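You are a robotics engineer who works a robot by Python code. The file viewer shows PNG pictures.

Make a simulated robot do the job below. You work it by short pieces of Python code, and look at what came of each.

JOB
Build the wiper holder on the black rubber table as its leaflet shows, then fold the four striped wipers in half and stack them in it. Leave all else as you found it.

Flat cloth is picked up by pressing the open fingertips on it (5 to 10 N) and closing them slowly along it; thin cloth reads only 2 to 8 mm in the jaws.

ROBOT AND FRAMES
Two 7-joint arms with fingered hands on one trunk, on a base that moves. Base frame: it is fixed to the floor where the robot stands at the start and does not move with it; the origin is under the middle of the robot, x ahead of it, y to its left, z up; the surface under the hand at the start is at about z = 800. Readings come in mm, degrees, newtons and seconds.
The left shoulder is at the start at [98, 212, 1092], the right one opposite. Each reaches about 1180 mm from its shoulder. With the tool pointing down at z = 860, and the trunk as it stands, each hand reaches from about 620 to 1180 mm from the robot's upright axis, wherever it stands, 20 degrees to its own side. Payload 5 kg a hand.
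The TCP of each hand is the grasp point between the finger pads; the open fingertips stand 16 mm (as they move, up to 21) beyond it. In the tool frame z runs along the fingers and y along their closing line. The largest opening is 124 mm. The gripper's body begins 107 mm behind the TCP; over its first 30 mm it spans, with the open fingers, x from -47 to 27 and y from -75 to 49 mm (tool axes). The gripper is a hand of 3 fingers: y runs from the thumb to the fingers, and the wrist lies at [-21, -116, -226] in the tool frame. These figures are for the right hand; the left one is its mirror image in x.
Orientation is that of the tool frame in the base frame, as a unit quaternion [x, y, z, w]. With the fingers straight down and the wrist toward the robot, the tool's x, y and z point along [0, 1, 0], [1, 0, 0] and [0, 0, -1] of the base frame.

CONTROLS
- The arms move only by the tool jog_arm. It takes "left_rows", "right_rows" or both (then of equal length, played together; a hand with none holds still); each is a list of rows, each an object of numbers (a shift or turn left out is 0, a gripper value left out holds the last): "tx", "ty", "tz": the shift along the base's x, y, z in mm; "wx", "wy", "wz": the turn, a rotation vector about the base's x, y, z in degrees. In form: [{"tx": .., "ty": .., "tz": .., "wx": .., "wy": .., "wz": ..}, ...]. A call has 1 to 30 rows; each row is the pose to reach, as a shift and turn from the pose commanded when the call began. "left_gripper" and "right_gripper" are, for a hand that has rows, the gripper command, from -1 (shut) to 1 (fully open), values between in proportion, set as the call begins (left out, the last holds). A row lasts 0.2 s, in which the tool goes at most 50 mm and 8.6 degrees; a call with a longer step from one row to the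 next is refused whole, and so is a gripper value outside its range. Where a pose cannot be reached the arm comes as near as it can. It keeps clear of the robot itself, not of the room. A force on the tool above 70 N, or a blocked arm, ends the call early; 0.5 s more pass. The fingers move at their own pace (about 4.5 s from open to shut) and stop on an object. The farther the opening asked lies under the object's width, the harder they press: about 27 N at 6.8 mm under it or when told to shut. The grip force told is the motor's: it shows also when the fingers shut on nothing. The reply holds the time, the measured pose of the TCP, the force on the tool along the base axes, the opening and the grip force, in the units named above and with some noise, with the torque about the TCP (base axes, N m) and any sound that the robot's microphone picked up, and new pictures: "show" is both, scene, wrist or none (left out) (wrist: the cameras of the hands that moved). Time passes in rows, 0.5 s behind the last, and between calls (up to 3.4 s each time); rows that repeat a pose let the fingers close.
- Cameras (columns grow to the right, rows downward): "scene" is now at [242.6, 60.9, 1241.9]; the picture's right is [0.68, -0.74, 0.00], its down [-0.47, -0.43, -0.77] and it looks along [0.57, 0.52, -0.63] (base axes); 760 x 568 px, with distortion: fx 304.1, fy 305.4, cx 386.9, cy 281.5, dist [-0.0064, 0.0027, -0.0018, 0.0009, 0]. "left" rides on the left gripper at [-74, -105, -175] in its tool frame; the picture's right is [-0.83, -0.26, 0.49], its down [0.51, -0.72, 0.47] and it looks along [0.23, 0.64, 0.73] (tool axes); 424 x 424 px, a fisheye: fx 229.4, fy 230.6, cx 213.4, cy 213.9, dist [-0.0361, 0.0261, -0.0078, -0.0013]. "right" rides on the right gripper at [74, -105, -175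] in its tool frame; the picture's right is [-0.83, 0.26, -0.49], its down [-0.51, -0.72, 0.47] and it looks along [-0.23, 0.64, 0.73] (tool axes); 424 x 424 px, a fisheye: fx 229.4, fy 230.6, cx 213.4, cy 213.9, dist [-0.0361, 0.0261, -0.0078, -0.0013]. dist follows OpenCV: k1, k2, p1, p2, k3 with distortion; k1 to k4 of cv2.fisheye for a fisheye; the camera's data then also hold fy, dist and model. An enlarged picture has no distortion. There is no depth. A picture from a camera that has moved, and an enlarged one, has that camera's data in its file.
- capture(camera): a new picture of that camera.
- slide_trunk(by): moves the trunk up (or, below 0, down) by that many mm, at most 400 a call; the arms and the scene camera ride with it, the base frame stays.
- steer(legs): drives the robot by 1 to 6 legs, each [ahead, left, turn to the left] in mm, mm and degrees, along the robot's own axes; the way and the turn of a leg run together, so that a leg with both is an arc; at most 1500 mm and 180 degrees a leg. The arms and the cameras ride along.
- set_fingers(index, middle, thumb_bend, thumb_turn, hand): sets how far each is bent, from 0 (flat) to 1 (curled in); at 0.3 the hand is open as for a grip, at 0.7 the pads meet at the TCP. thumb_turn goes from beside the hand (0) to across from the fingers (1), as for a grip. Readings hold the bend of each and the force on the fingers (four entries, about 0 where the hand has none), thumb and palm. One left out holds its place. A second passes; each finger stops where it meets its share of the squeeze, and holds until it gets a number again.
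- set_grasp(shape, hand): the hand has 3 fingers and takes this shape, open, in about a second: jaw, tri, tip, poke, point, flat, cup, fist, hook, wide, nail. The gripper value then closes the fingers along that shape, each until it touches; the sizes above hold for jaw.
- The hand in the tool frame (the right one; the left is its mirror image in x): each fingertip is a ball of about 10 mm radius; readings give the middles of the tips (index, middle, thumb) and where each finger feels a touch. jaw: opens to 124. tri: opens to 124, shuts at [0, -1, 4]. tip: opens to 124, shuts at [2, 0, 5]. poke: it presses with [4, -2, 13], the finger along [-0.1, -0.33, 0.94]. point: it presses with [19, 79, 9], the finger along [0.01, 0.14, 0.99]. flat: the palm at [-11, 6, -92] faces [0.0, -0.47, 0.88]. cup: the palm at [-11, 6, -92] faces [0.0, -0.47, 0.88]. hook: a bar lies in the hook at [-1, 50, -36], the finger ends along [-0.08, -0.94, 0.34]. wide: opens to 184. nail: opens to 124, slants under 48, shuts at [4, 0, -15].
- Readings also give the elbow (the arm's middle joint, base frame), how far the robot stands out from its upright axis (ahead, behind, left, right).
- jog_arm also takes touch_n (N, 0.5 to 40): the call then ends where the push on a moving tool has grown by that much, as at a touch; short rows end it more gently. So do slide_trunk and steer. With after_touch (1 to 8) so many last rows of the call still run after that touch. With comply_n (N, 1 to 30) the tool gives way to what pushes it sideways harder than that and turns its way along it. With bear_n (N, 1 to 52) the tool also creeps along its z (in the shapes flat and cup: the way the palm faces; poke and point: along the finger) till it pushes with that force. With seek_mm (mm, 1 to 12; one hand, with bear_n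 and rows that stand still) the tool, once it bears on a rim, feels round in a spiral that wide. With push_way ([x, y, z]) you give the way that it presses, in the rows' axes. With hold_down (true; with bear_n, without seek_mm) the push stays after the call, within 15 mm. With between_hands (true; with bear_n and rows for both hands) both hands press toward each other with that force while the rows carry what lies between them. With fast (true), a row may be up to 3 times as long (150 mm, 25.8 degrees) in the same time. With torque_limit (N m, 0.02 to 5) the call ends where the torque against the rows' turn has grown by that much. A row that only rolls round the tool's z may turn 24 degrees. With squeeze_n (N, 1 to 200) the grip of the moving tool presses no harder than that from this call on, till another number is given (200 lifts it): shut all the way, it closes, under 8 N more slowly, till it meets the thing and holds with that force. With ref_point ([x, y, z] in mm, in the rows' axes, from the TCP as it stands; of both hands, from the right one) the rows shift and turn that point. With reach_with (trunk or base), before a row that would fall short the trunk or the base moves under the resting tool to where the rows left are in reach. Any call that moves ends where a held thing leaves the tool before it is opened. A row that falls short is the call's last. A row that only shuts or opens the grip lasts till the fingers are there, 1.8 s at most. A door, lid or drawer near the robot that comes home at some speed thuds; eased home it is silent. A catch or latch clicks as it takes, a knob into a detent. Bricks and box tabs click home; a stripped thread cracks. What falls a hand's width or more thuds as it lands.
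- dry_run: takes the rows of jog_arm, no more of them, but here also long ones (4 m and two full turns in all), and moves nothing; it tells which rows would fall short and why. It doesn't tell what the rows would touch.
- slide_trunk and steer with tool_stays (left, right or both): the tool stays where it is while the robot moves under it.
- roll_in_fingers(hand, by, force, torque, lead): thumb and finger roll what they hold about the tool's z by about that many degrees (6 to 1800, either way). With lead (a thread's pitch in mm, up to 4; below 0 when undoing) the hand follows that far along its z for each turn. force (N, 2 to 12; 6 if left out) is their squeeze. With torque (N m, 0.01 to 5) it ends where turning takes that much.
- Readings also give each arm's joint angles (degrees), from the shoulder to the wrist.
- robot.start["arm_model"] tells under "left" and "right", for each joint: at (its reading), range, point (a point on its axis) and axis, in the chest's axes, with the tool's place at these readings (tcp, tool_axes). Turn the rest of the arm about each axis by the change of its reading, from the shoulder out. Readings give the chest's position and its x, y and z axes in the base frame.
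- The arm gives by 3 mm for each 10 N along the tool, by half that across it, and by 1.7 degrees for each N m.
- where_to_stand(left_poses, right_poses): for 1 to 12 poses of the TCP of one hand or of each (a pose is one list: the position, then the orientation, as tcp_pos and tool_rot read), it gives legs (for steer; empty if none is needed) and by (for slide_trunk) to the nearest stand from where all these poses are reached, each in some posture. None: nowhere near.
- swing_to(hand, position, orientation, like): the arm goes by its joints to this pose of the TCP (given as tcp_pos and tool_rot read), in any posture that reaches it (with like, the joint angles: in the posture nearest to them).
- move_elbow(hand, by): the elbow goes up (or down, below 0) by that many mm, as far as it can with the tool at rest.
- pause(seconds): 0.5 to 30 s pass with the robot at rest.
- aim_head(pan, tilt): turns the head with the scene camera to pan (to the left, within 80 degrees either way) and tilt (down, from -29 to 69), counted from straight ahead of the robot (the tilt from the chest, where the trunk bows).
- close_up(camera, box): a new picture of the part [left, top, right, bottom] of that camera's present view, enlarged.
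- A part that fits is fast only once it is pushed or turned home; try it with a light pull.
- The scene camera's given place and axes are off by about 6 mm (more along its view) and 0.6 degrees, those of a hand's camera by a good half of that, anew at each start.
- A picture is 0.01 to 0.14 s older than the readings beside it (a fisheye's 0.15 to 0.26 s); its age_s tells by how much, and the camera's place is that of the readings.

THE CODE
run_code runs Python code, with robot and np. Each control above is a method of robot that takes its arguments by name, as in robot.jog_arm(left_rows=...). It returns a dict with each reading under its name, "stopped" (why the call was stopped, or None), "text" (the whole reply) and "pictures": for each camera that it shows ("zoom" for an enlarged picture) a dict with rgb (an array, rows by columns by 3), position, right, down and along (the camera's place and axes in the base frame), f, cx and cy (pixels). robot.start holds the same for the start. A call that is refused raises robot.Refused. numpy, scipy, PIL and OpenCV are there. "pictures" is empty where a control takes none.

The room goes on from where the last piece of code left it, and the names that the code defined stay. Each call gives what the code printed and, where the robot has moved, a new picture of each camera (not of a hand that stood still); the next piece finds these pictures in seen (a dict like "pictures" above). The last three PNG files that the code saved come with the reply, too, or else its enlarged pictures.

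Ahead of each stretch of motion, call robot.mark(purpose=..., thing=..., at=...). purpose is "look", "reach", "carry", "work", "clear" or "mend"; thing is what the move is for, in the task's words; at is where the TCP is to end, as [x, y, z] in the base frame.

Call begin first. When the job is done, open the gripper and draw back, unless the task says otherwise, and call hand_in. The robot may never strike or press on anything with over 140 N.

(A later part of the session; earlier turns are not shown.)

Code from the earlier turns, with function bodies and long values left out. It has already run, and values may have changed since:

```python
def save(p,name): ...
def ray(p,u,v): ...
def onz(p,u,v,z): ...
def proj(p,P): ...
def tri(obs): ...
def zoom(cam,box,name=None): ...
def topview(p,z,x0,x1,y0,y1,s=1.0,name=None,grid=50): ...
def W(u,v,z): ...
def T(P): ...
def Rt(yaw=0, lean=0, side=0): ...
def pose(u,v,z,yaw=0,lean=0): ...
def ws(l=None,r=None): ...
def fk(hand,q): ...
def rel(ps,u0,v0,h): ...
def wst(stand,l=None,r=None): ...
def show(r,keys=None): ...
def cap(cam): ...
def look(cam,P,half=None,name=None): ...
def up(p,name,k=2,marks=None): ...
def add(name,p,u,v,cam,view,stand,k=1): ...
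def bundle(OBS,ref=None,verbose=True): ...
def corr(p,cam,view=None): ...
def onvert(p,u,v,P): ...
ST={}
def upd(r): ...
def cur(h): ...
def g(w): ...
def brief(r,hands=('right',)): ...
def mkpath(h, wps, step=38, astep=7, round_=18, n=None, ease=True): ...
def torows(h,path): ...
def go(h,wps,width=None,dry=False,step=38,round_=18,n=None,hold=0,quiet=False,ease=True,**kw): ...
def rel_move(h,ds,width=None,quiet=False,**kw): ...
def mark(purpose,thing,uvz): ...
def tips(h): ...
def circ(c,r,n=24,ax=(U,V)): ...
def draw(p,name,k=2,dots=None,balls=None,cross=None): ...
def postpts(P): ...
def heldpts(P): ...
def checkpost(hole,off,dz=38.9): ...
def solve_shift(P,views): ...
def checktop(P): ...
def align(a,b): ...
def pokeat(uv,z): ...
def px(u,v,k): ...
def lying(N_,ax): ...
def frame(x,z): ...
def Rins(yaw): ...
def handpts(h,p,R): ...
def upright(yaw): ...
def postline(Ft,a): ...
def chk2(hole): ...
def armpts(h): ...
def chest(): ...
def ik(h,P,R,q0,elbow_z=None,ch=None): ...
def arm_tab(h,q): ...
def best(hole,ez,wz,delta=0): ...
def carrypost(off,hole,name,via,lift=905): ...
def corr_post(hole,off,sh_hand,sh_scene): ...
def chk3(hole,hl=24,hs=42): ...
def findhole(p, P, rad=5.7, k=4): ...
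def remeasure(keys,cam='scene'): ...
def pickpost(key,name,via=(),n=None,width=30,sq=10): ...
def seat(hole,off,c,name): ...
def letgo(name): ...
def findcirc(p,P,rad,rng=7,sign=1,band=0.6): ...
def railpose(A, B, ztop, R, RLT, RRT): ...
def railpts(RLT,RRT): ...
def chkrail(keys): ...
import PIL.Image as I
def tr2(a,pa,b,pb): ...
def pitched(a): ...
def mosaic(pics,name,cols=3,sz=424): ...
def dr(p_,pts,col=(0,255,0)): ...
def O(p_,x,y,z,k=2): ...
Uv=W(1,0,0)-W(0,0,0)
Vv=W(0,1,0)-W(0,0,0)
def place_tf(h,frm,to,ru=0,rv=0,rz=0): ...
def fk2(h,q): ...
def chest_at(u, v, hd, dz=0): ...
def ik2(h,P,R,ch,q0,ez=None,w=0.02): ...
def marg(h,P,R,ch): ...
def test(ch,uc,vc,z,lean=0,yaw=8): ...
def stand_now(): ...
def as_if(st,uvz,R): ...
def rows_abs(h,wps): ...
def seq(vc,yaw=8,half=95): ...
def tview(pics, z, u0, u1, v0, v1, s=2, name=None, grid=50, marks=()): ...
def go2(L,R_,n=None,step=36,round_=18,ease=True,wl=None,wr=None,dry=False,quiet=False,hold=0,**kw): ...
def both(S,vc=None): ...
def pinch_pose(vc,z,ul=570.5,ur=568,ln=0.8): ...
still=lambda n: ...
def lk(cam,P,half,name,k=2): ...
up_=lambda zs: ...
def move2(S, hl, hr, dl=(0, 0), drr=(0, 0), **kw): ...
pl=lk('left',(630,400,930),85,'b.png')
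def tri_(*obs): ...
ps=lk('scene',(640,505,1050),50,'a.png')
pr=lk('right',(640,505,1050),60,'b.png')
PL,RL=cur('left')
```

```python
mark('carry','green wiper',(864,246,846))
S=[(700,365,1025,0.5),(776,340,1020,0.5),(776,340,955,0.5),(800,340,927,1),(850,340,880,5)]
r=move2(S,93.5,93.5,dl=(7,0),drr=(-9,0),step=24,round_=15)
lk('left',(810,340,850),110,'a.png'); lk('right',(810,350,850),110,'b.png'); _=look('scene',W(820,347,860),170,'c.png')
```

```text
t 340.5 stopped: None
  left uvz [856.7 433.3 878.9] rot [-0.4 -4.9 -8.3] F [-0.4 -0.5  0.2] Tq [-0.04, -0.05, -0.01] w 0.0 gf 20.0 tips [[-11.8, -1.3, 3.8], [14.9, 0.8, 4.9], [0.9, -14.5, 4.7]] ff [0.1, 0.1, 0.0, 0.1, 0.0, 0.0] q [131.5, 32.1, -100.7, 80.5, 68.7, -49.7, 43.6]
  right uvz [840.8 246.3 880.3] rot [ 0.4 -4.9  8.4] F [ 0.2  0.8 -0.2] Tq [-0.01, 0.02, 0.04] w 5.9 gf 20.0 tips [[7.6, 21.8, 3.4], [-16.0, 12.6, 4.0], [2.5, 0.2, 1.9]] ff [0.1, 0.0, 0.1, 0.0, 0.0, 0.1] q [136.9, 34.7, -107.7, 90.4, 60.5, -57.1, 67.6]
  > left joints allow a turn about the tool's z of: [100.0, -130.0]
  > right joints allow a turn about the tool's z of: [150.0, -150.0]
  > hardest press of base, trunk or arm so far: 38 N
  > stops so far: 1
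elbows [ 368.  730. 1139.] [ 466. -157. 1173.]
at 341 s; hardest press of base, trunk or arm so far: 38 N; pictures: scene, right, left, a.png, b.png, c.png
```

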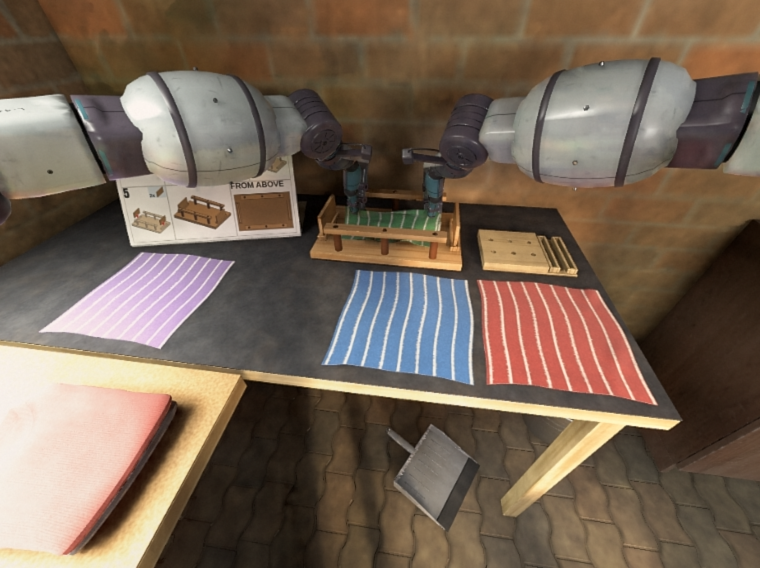

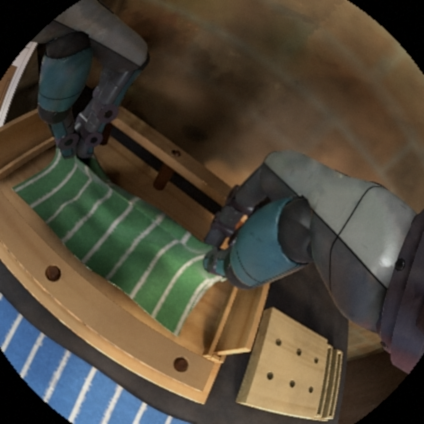

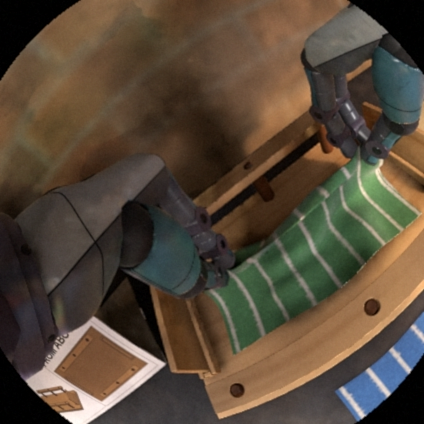

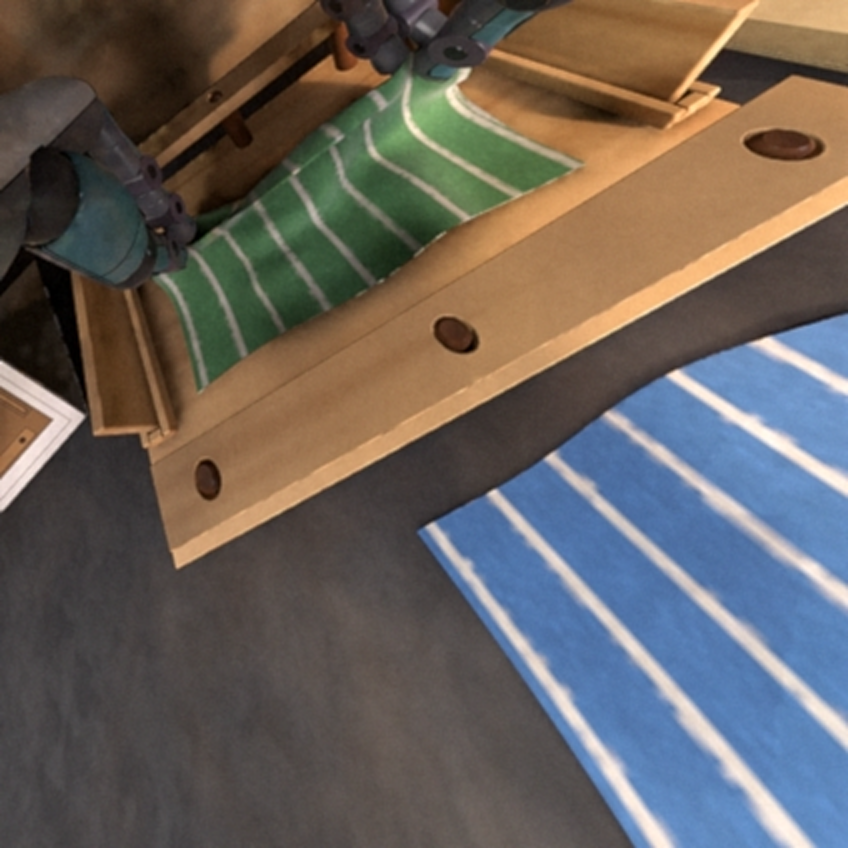

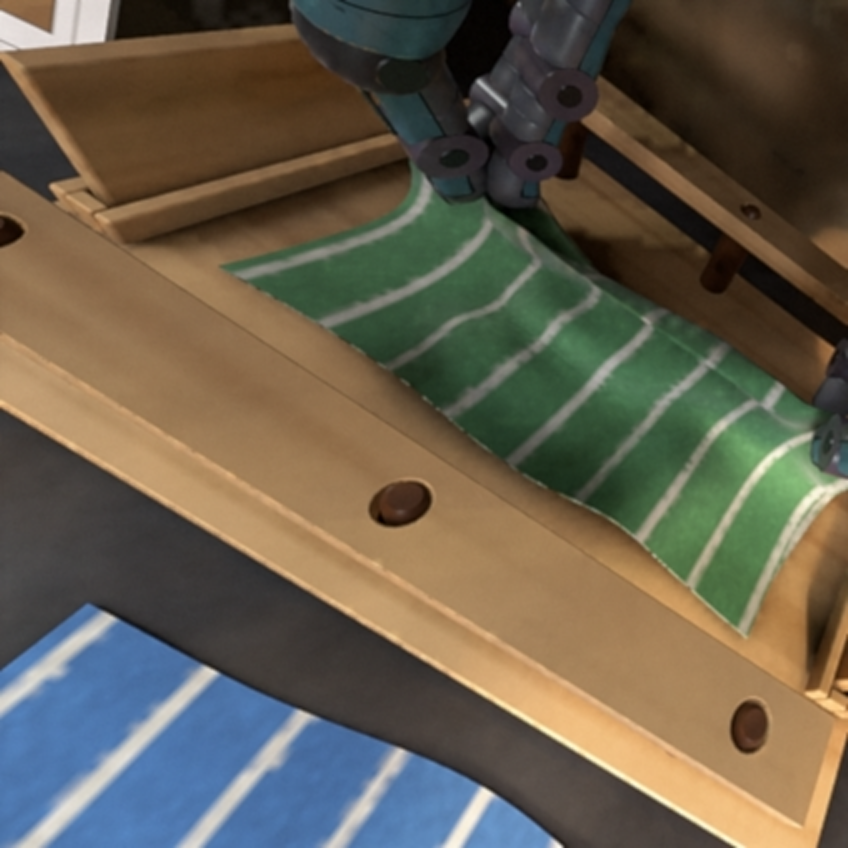

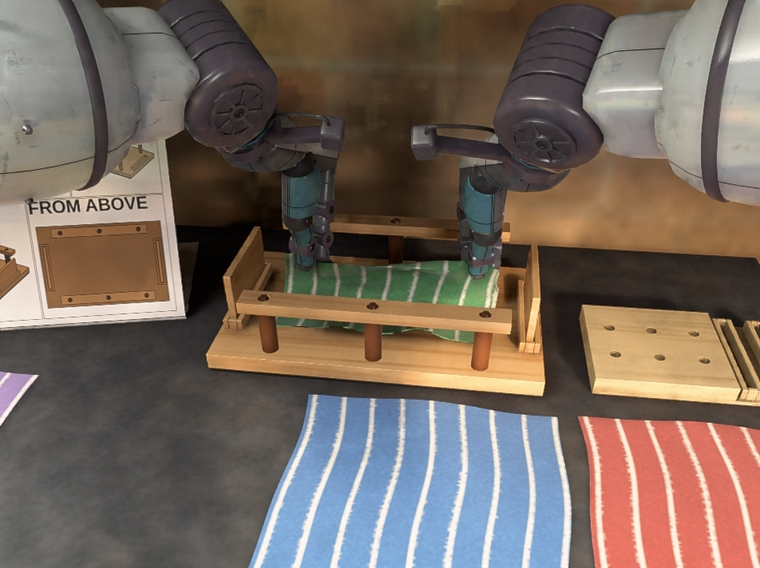

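```python
def holder_views(z=827,name='a.png',s=2.2):
    ims=[]
    for cam in ('left','right','scene'):
        p_=corr(cap(cam),cam) if cam!='scene' else corr(look('scene',W(830,347,840),175),'scene')
        tview(p_,z,715,950,175,520,s,'t.png',grid=50); ims.append(np.array(I.open('t.png')))
    z_=np.zeros_like(ims[0])
    I.fromarray(np.vstack([np.hstack(ims[:2]),np.hstack([ims[2],z_])])).save(name)
    import os; os.remove('t.png')
holder_views()
lk('left',(800,230,830),50,'b.png'); _=lk('right',(800,465,830),50,'c.png')
```

```text
at 341 s; hardest press of base, trunk or arm so far: 38 N; pictures: a.png, b.png, c.png
```

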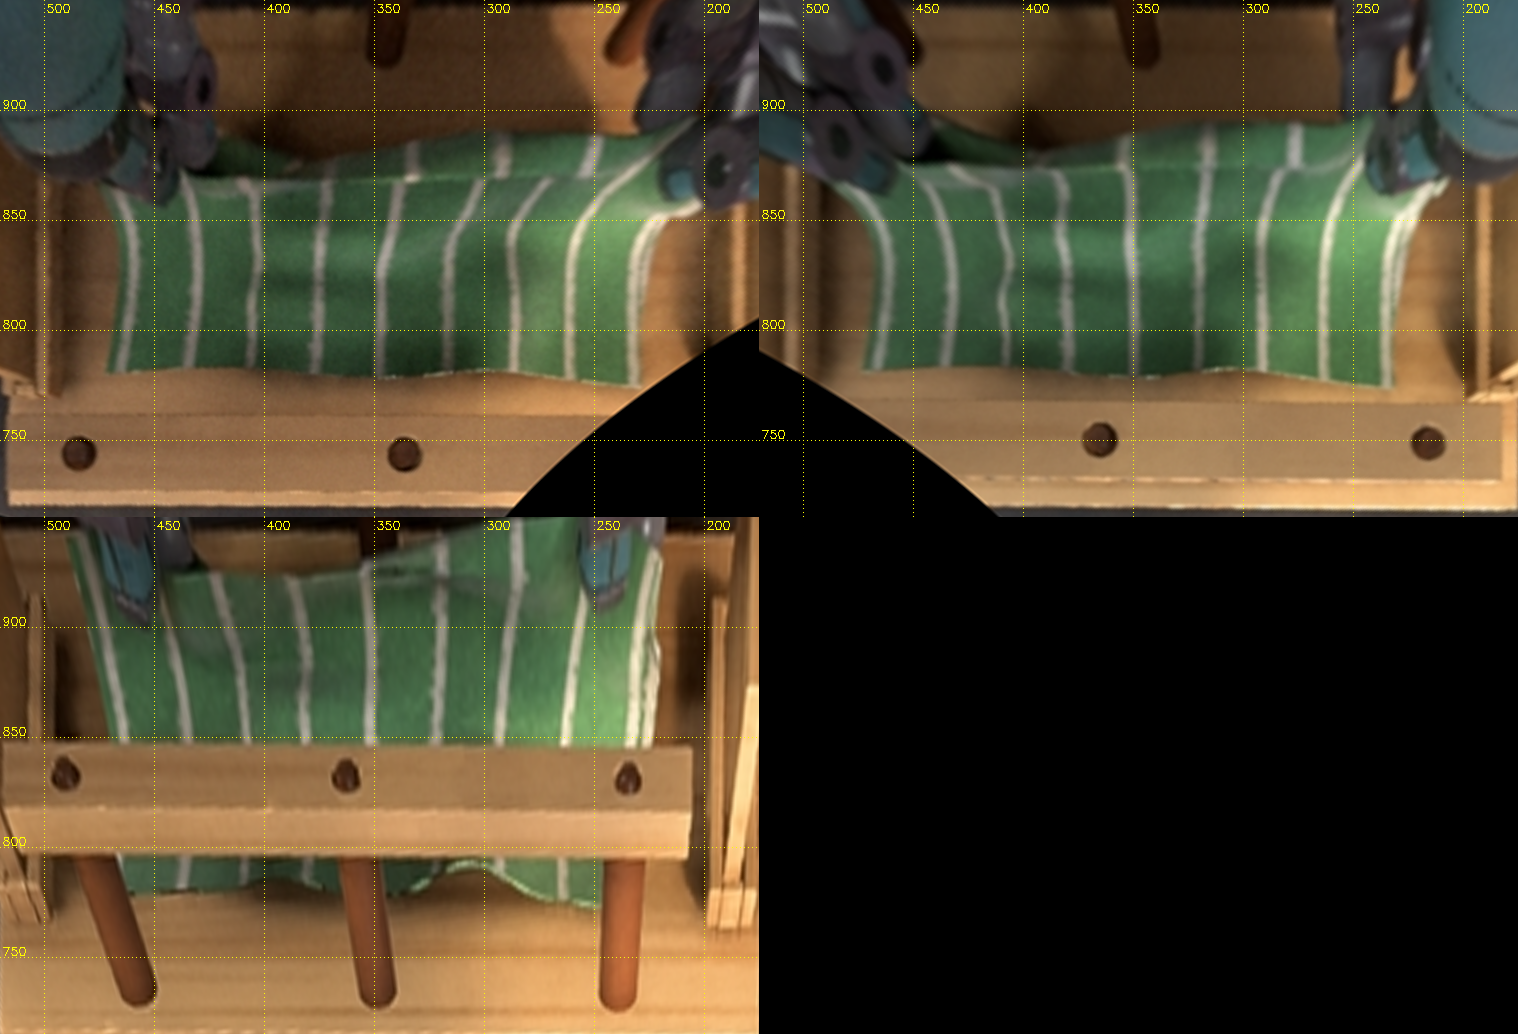

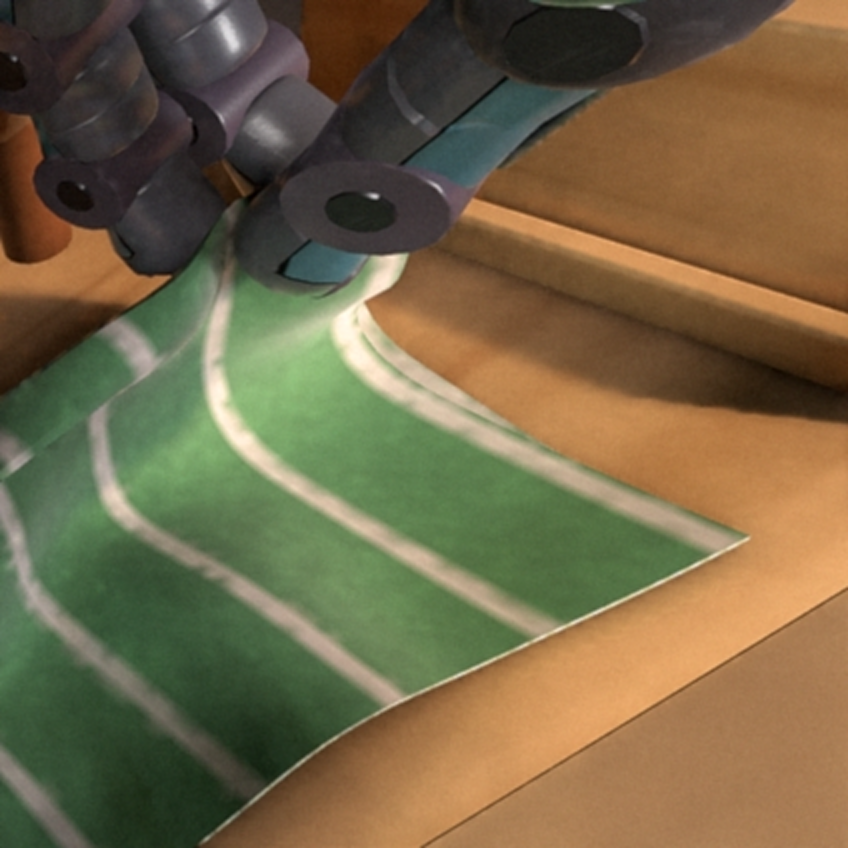

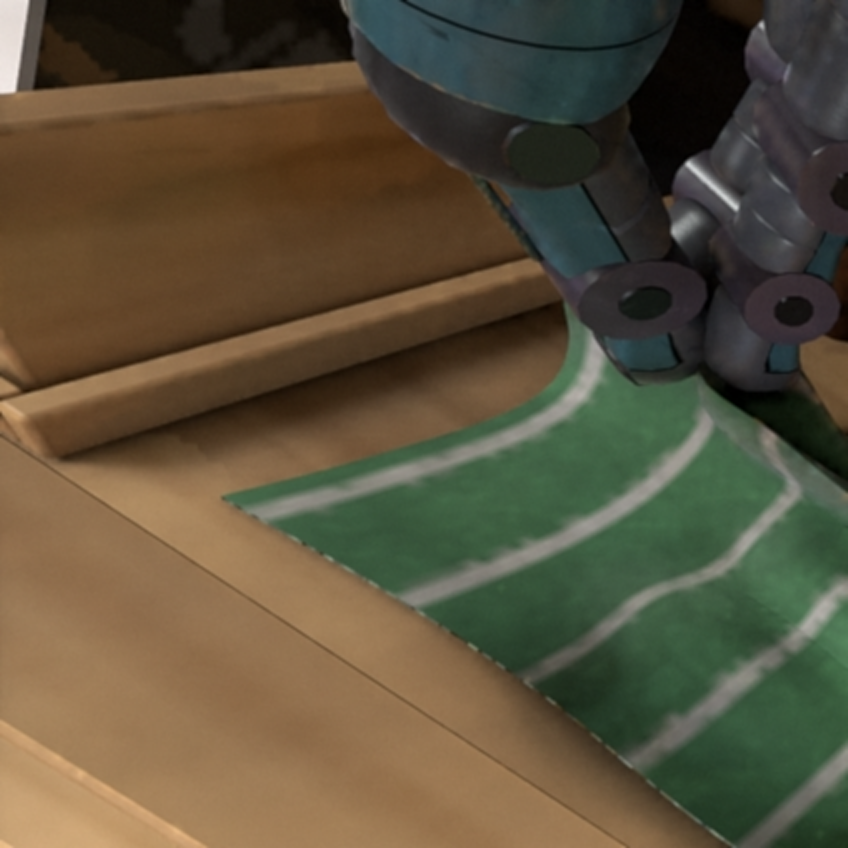

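```python
S=[(870,340,866,11),(881,340,853,14)]
r=move2(S,93.5,93.5,dl=(7,0),drr=(-9,0),n=6,round_=5,touch_n=4)
holder_views()
lk('left',(880,240,845),60,'b.png'); _=lk('right',(880,445,845),60,'c.png')
```

```text
t 342.9 stopped: None
  left uvz [888.2 433.6 853.7] rot [ -1.2 -13.9  -7.8] F [-0.1 -1.2  1.3] Tq [-0.02, 0.02, 0.01] w 0.0 gf 20.0 tips [[-11.8, -1.3, 3.8], [14.9, 0.8, 4.9], [0.9, -14.5, 4.7]] ff [0.0, 0.0, 0.0, 0.0, 0.1, 0.1] q [127.8, 32.2, -100.9, 80.1, 55.2, -41.4, 52.5]
  right uvz [872.3 246.4 852.6] rot [  1.2 -14.4   7.5] F [-0.   0.9  0. ] Tq [0.04, 0.02, 0.08] w 5.9 gf 19.5 tips [[7.6, 21.8, 3.4], [-16.0, 12.6, 4.0], [2.0, -0.1, 1.4]] ff [0.1, 0.1, 0.0, 0.1, 0.0, 0.1] q [133.2, 34.8, -108.8, 90.4, 44.6, -52.7, 78.0]
  > left joints allow a turn about the tool's z of: [20.0, -140.0]
  > right joints allow a turn about the tool's z of: [140.0, -30.0]
  > hardest press of base, trunk or arm so far: 38 N
  > stops so far: 1
elbows [ 369.  732. 1113.] [ 470. -157. 1147.]
at 348 s; hardest press of base, trunk or arm so far: 38 N; pictures: scene, right, left, a.png, b.png, c.png
```

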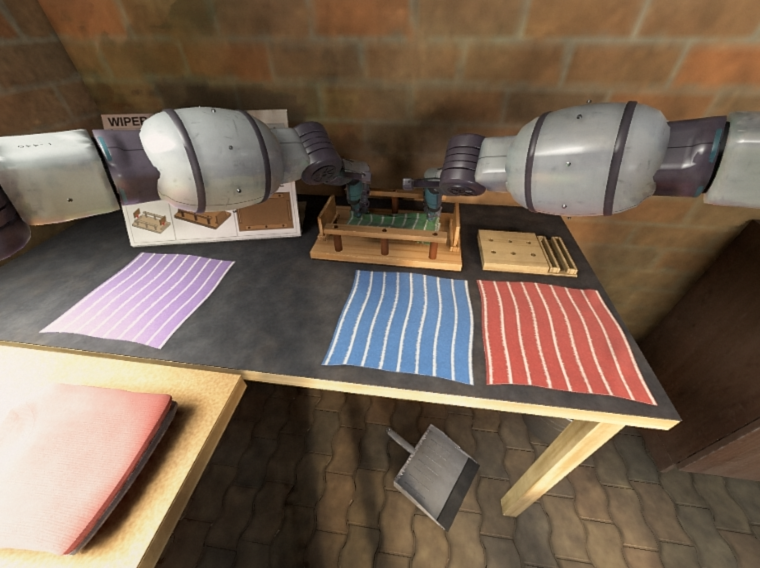

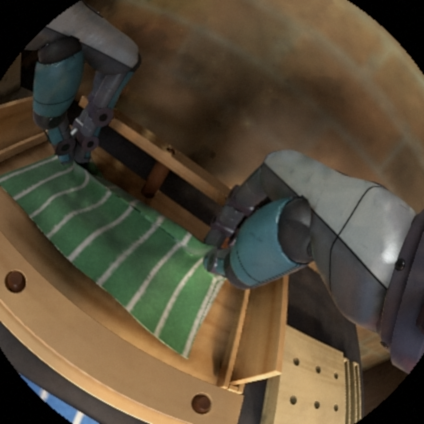

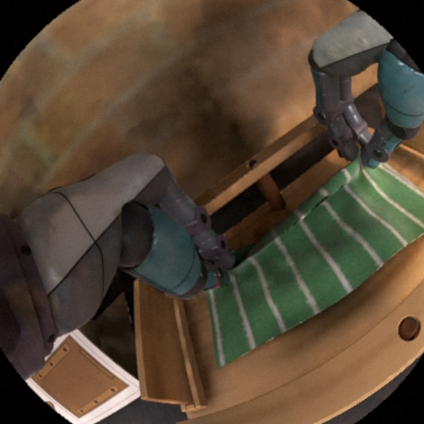

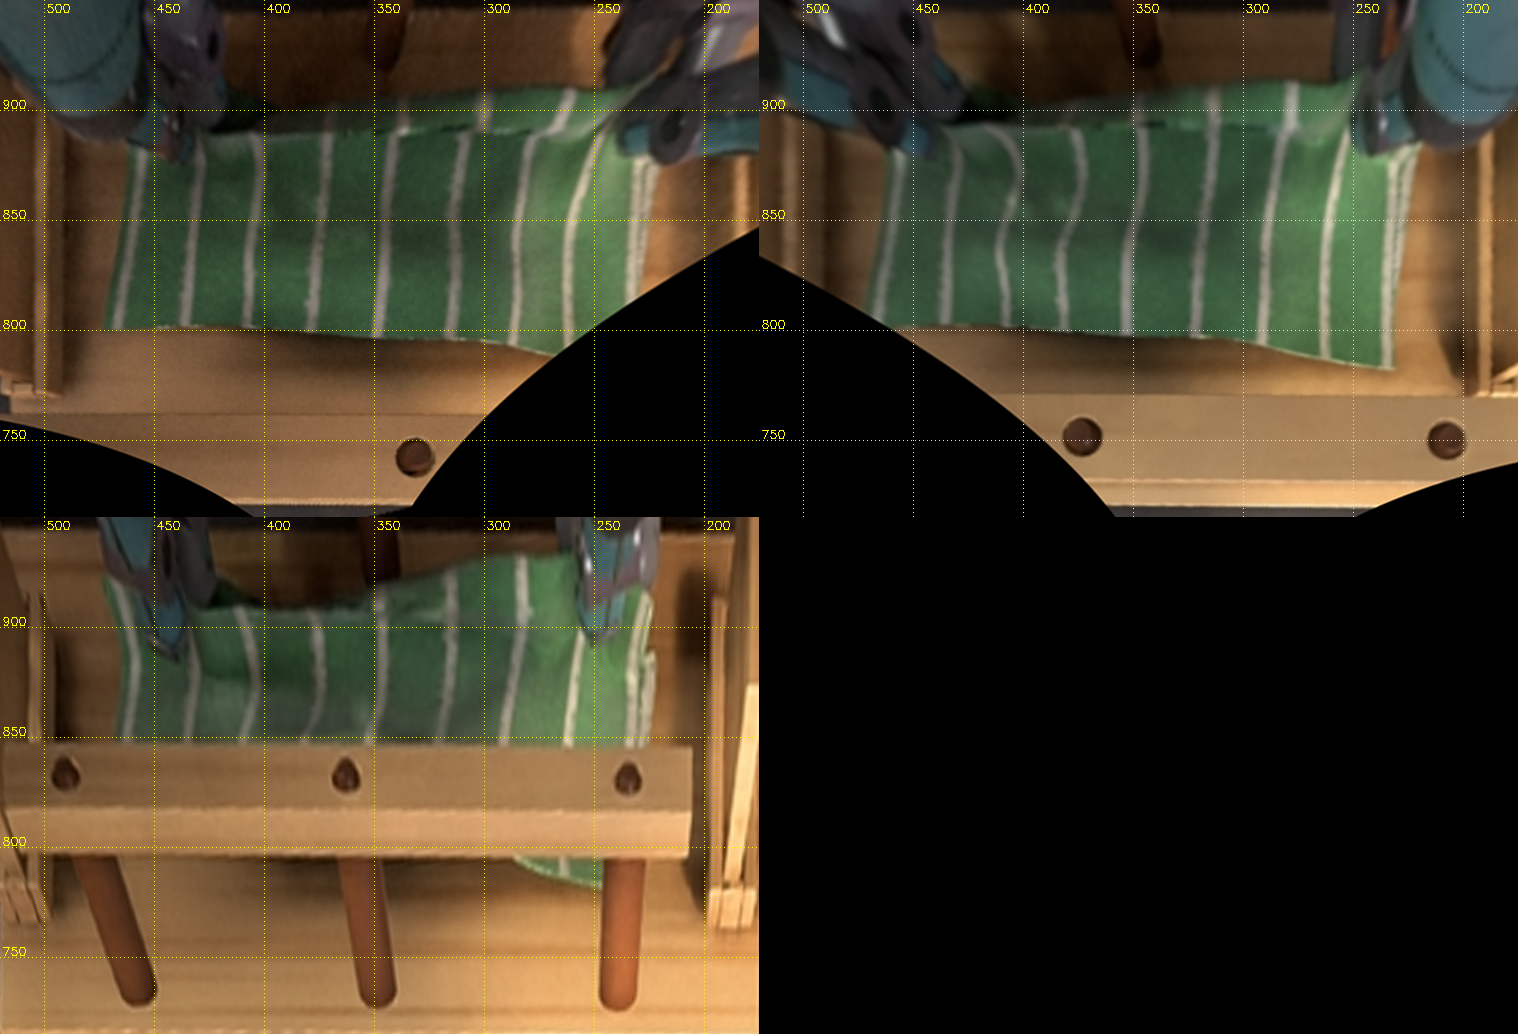

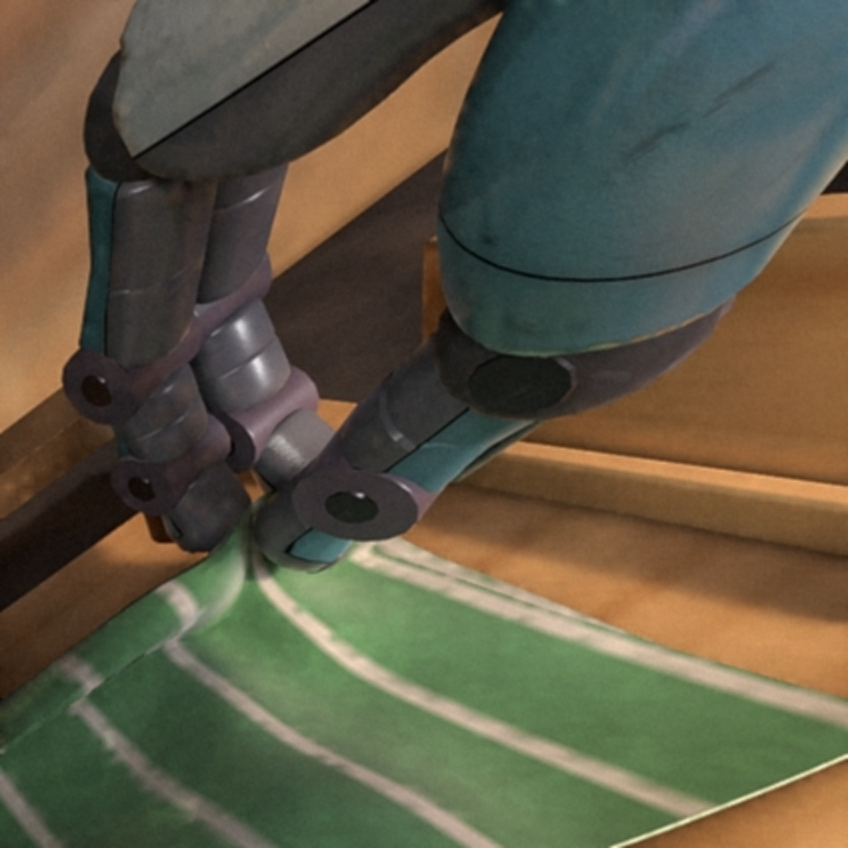

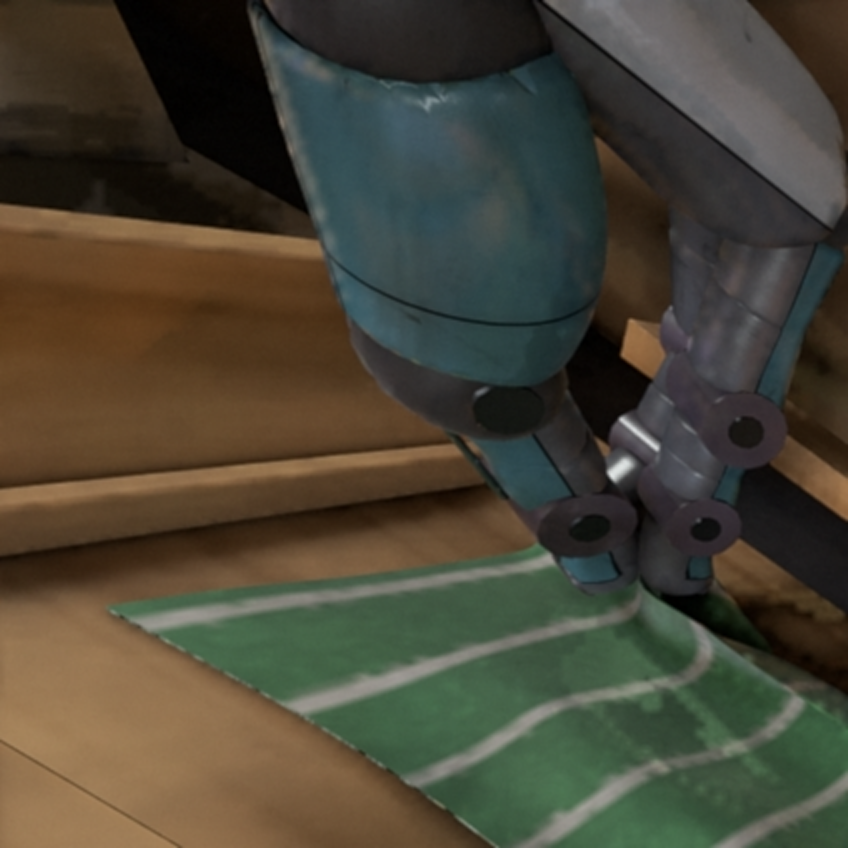

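```python
mark('clear','green wiper',(840,246,930))
def rel2(dl,dr,**kw):
    f=lambda ds:[dict(zip(('tx','ty','tz'),map(float,Uv*a+Vv*b+np.array([0,0,c])))) for a,b,c in ds]
    r=robot.jog_arm(left_rows=f(dl),right_rows=f(dr),**kw); upd(r); return r
r=rel2([(-1,0,0),(-4,0,1),(-7,0,2),(-7,0,3),(-7,0,5),(-8,0,12),(-10,0,25)],[(1,0,0),(3,0,1),(5,0,2),(5,0,3),(5,0,5),(4,0,12),(2,0,25)],left_gripper=g(24),right_gripper=g(24))
brief(r,('left','right'))
holder_views()
lk('left',(860,260,835),80,'b.png'); _=lk('right',(860,435,835),80,'c.png')
```

```text
t 350.1 stopped: None
  left uvz [878.  434.3 878.3] rot [ -1.1 -14.2  -7.8] F [-0.2  0.1  0.3] Tq [-0.02, 0.01, -0.01] w 26.7 gf 0.1 tips [[-7.9, 22.8, 5.1], [15.5, 23.6, 5.4], [0.1, -22.3, 3.2]] ff [0.1, 0.0, 0.0, 0.1, 0.1, 0.0] q [129.0, 33.6, -99.8, 82.7, 55.5, -43.6, 52.5]
  right uvz [874.3 245.9 877.2] rot [  1.2 -14.4   7.5] F [ 0.5 -0.3  0.1] Tq [0.01, 0.07, 0.08] w 22.1 gf 0.0 tips [[7.6, 22.0, 5.2], [-15.2, 22.4, 5.0], [0.2, -23.0, 3.9]] ff [0.0, 0.0, 0.1, 0.0, 0.0, 0.0] q [134.4, 35.0, -107.6, 90.3, 46.8, -53.6, 75.8]
  > left joints allow a turn about the tool's z of: [110.0, -140.0]
  > right joints allow a turn about the tool's z of: [140.0, -40.0]
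  > hardest press of base, trunk or arm so far: 38 N
  > stops so far: 1
at 350 s; hardest press of base, trunk or arm so far: 38 N; pictures: scene, right, left, a.png, b.png, c.png
```

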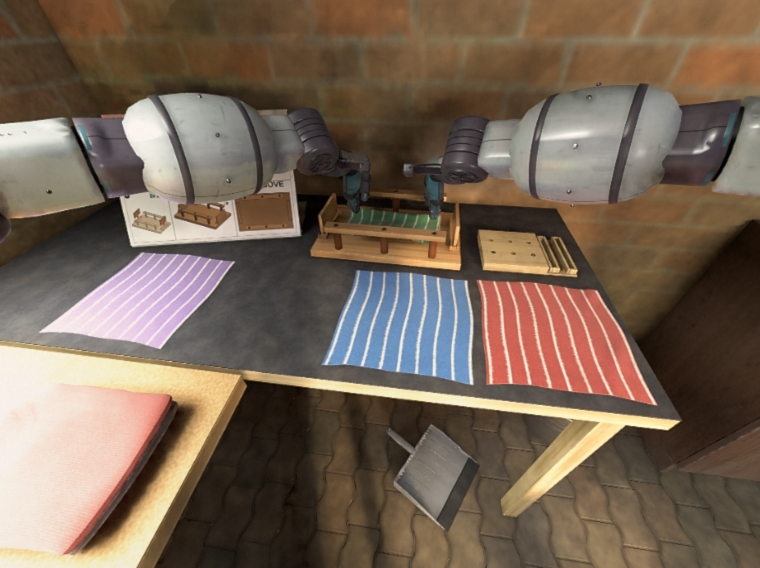

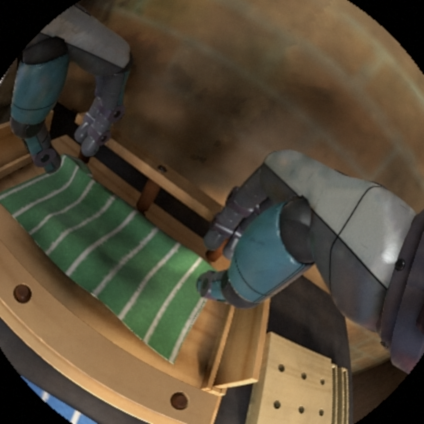

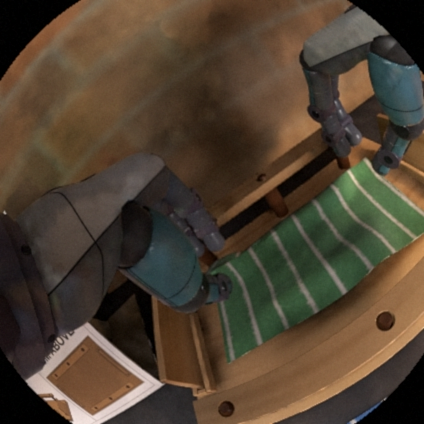

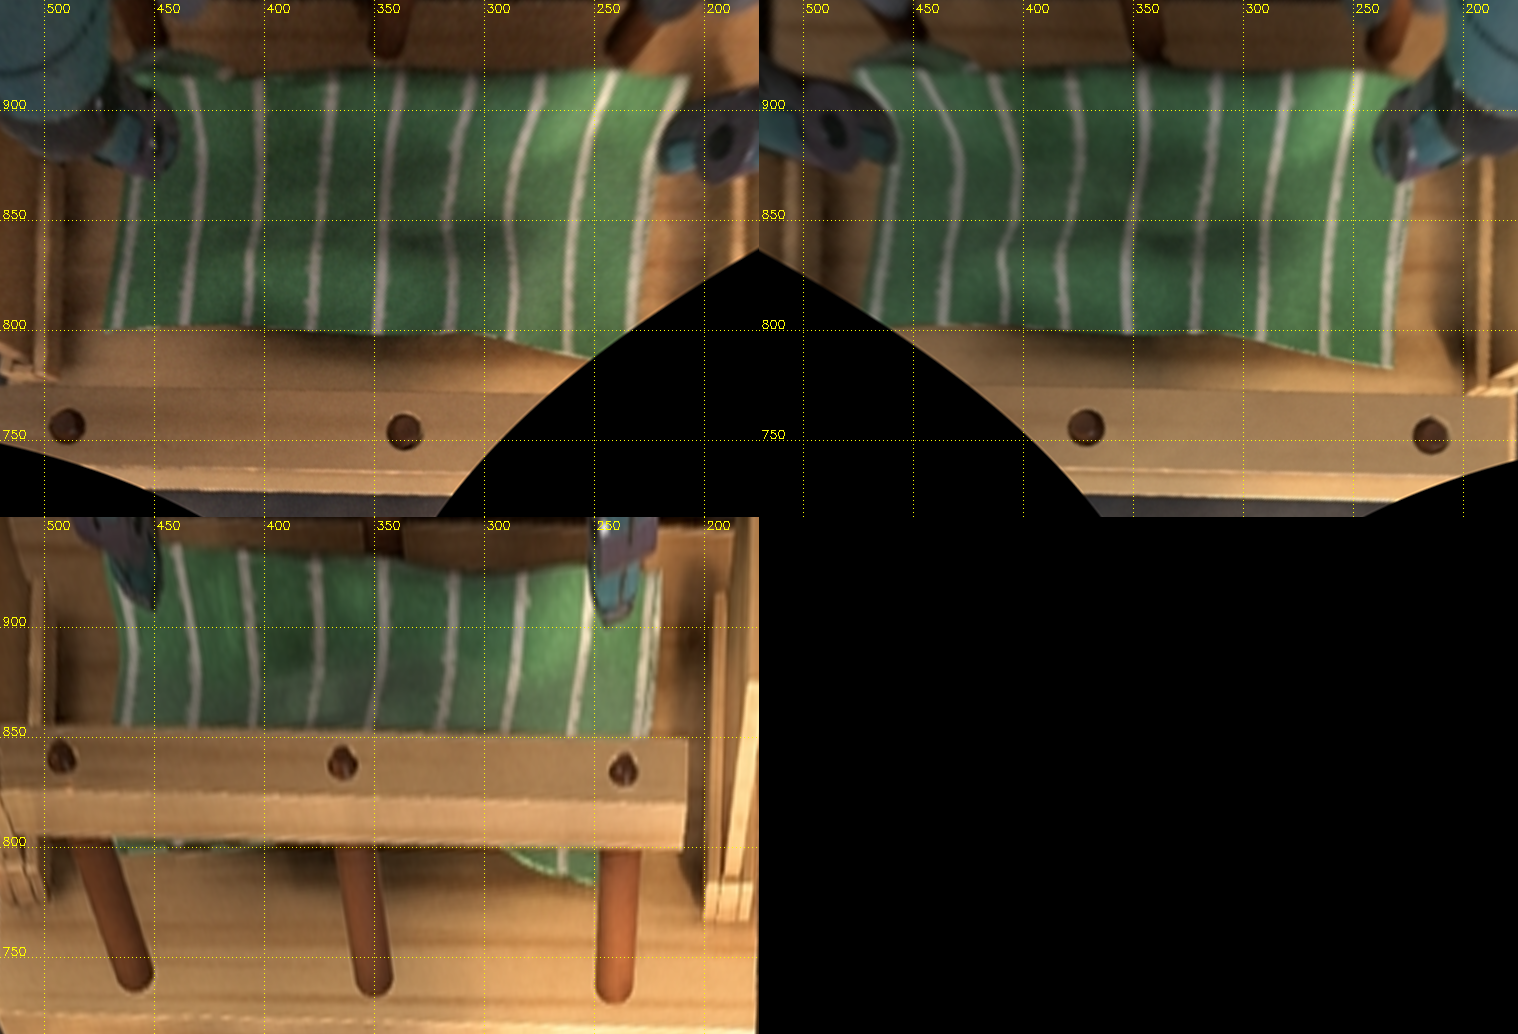

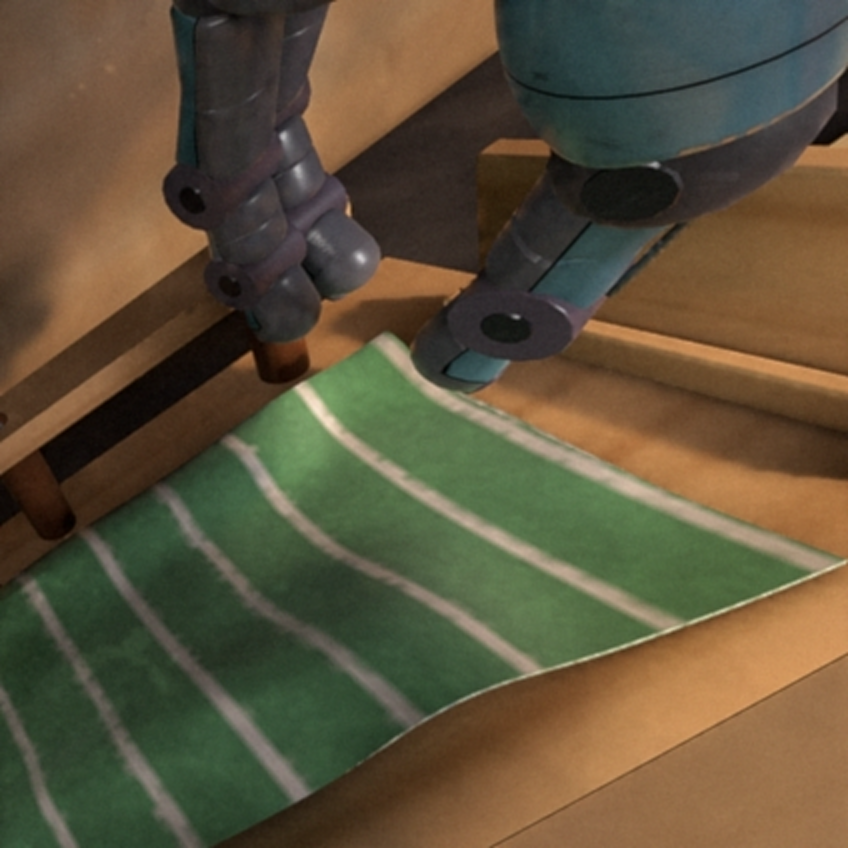

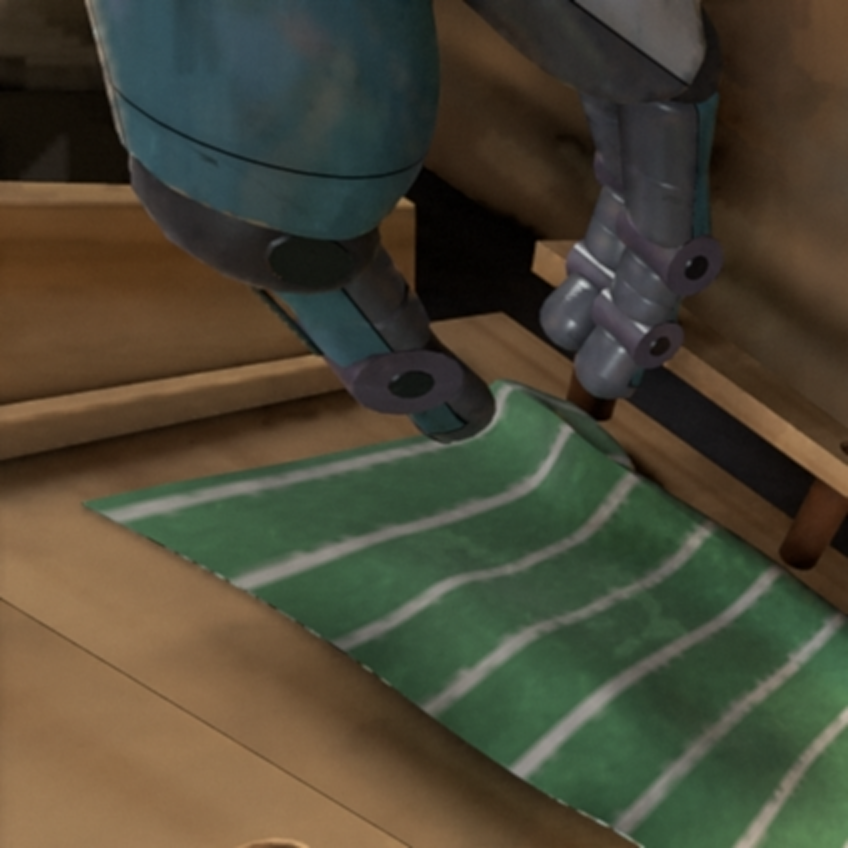

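```python
lk('scene',(800,345,835),130,'a.png'); lk('left',(805,330,830),60,'b.png'); _=lk('right',(805,380,830),60,'c.png')
```

```text
at 350 s; hardest press of base, trunk or arm so far: 38 N; pictures: a.png, b.png, c.png
```

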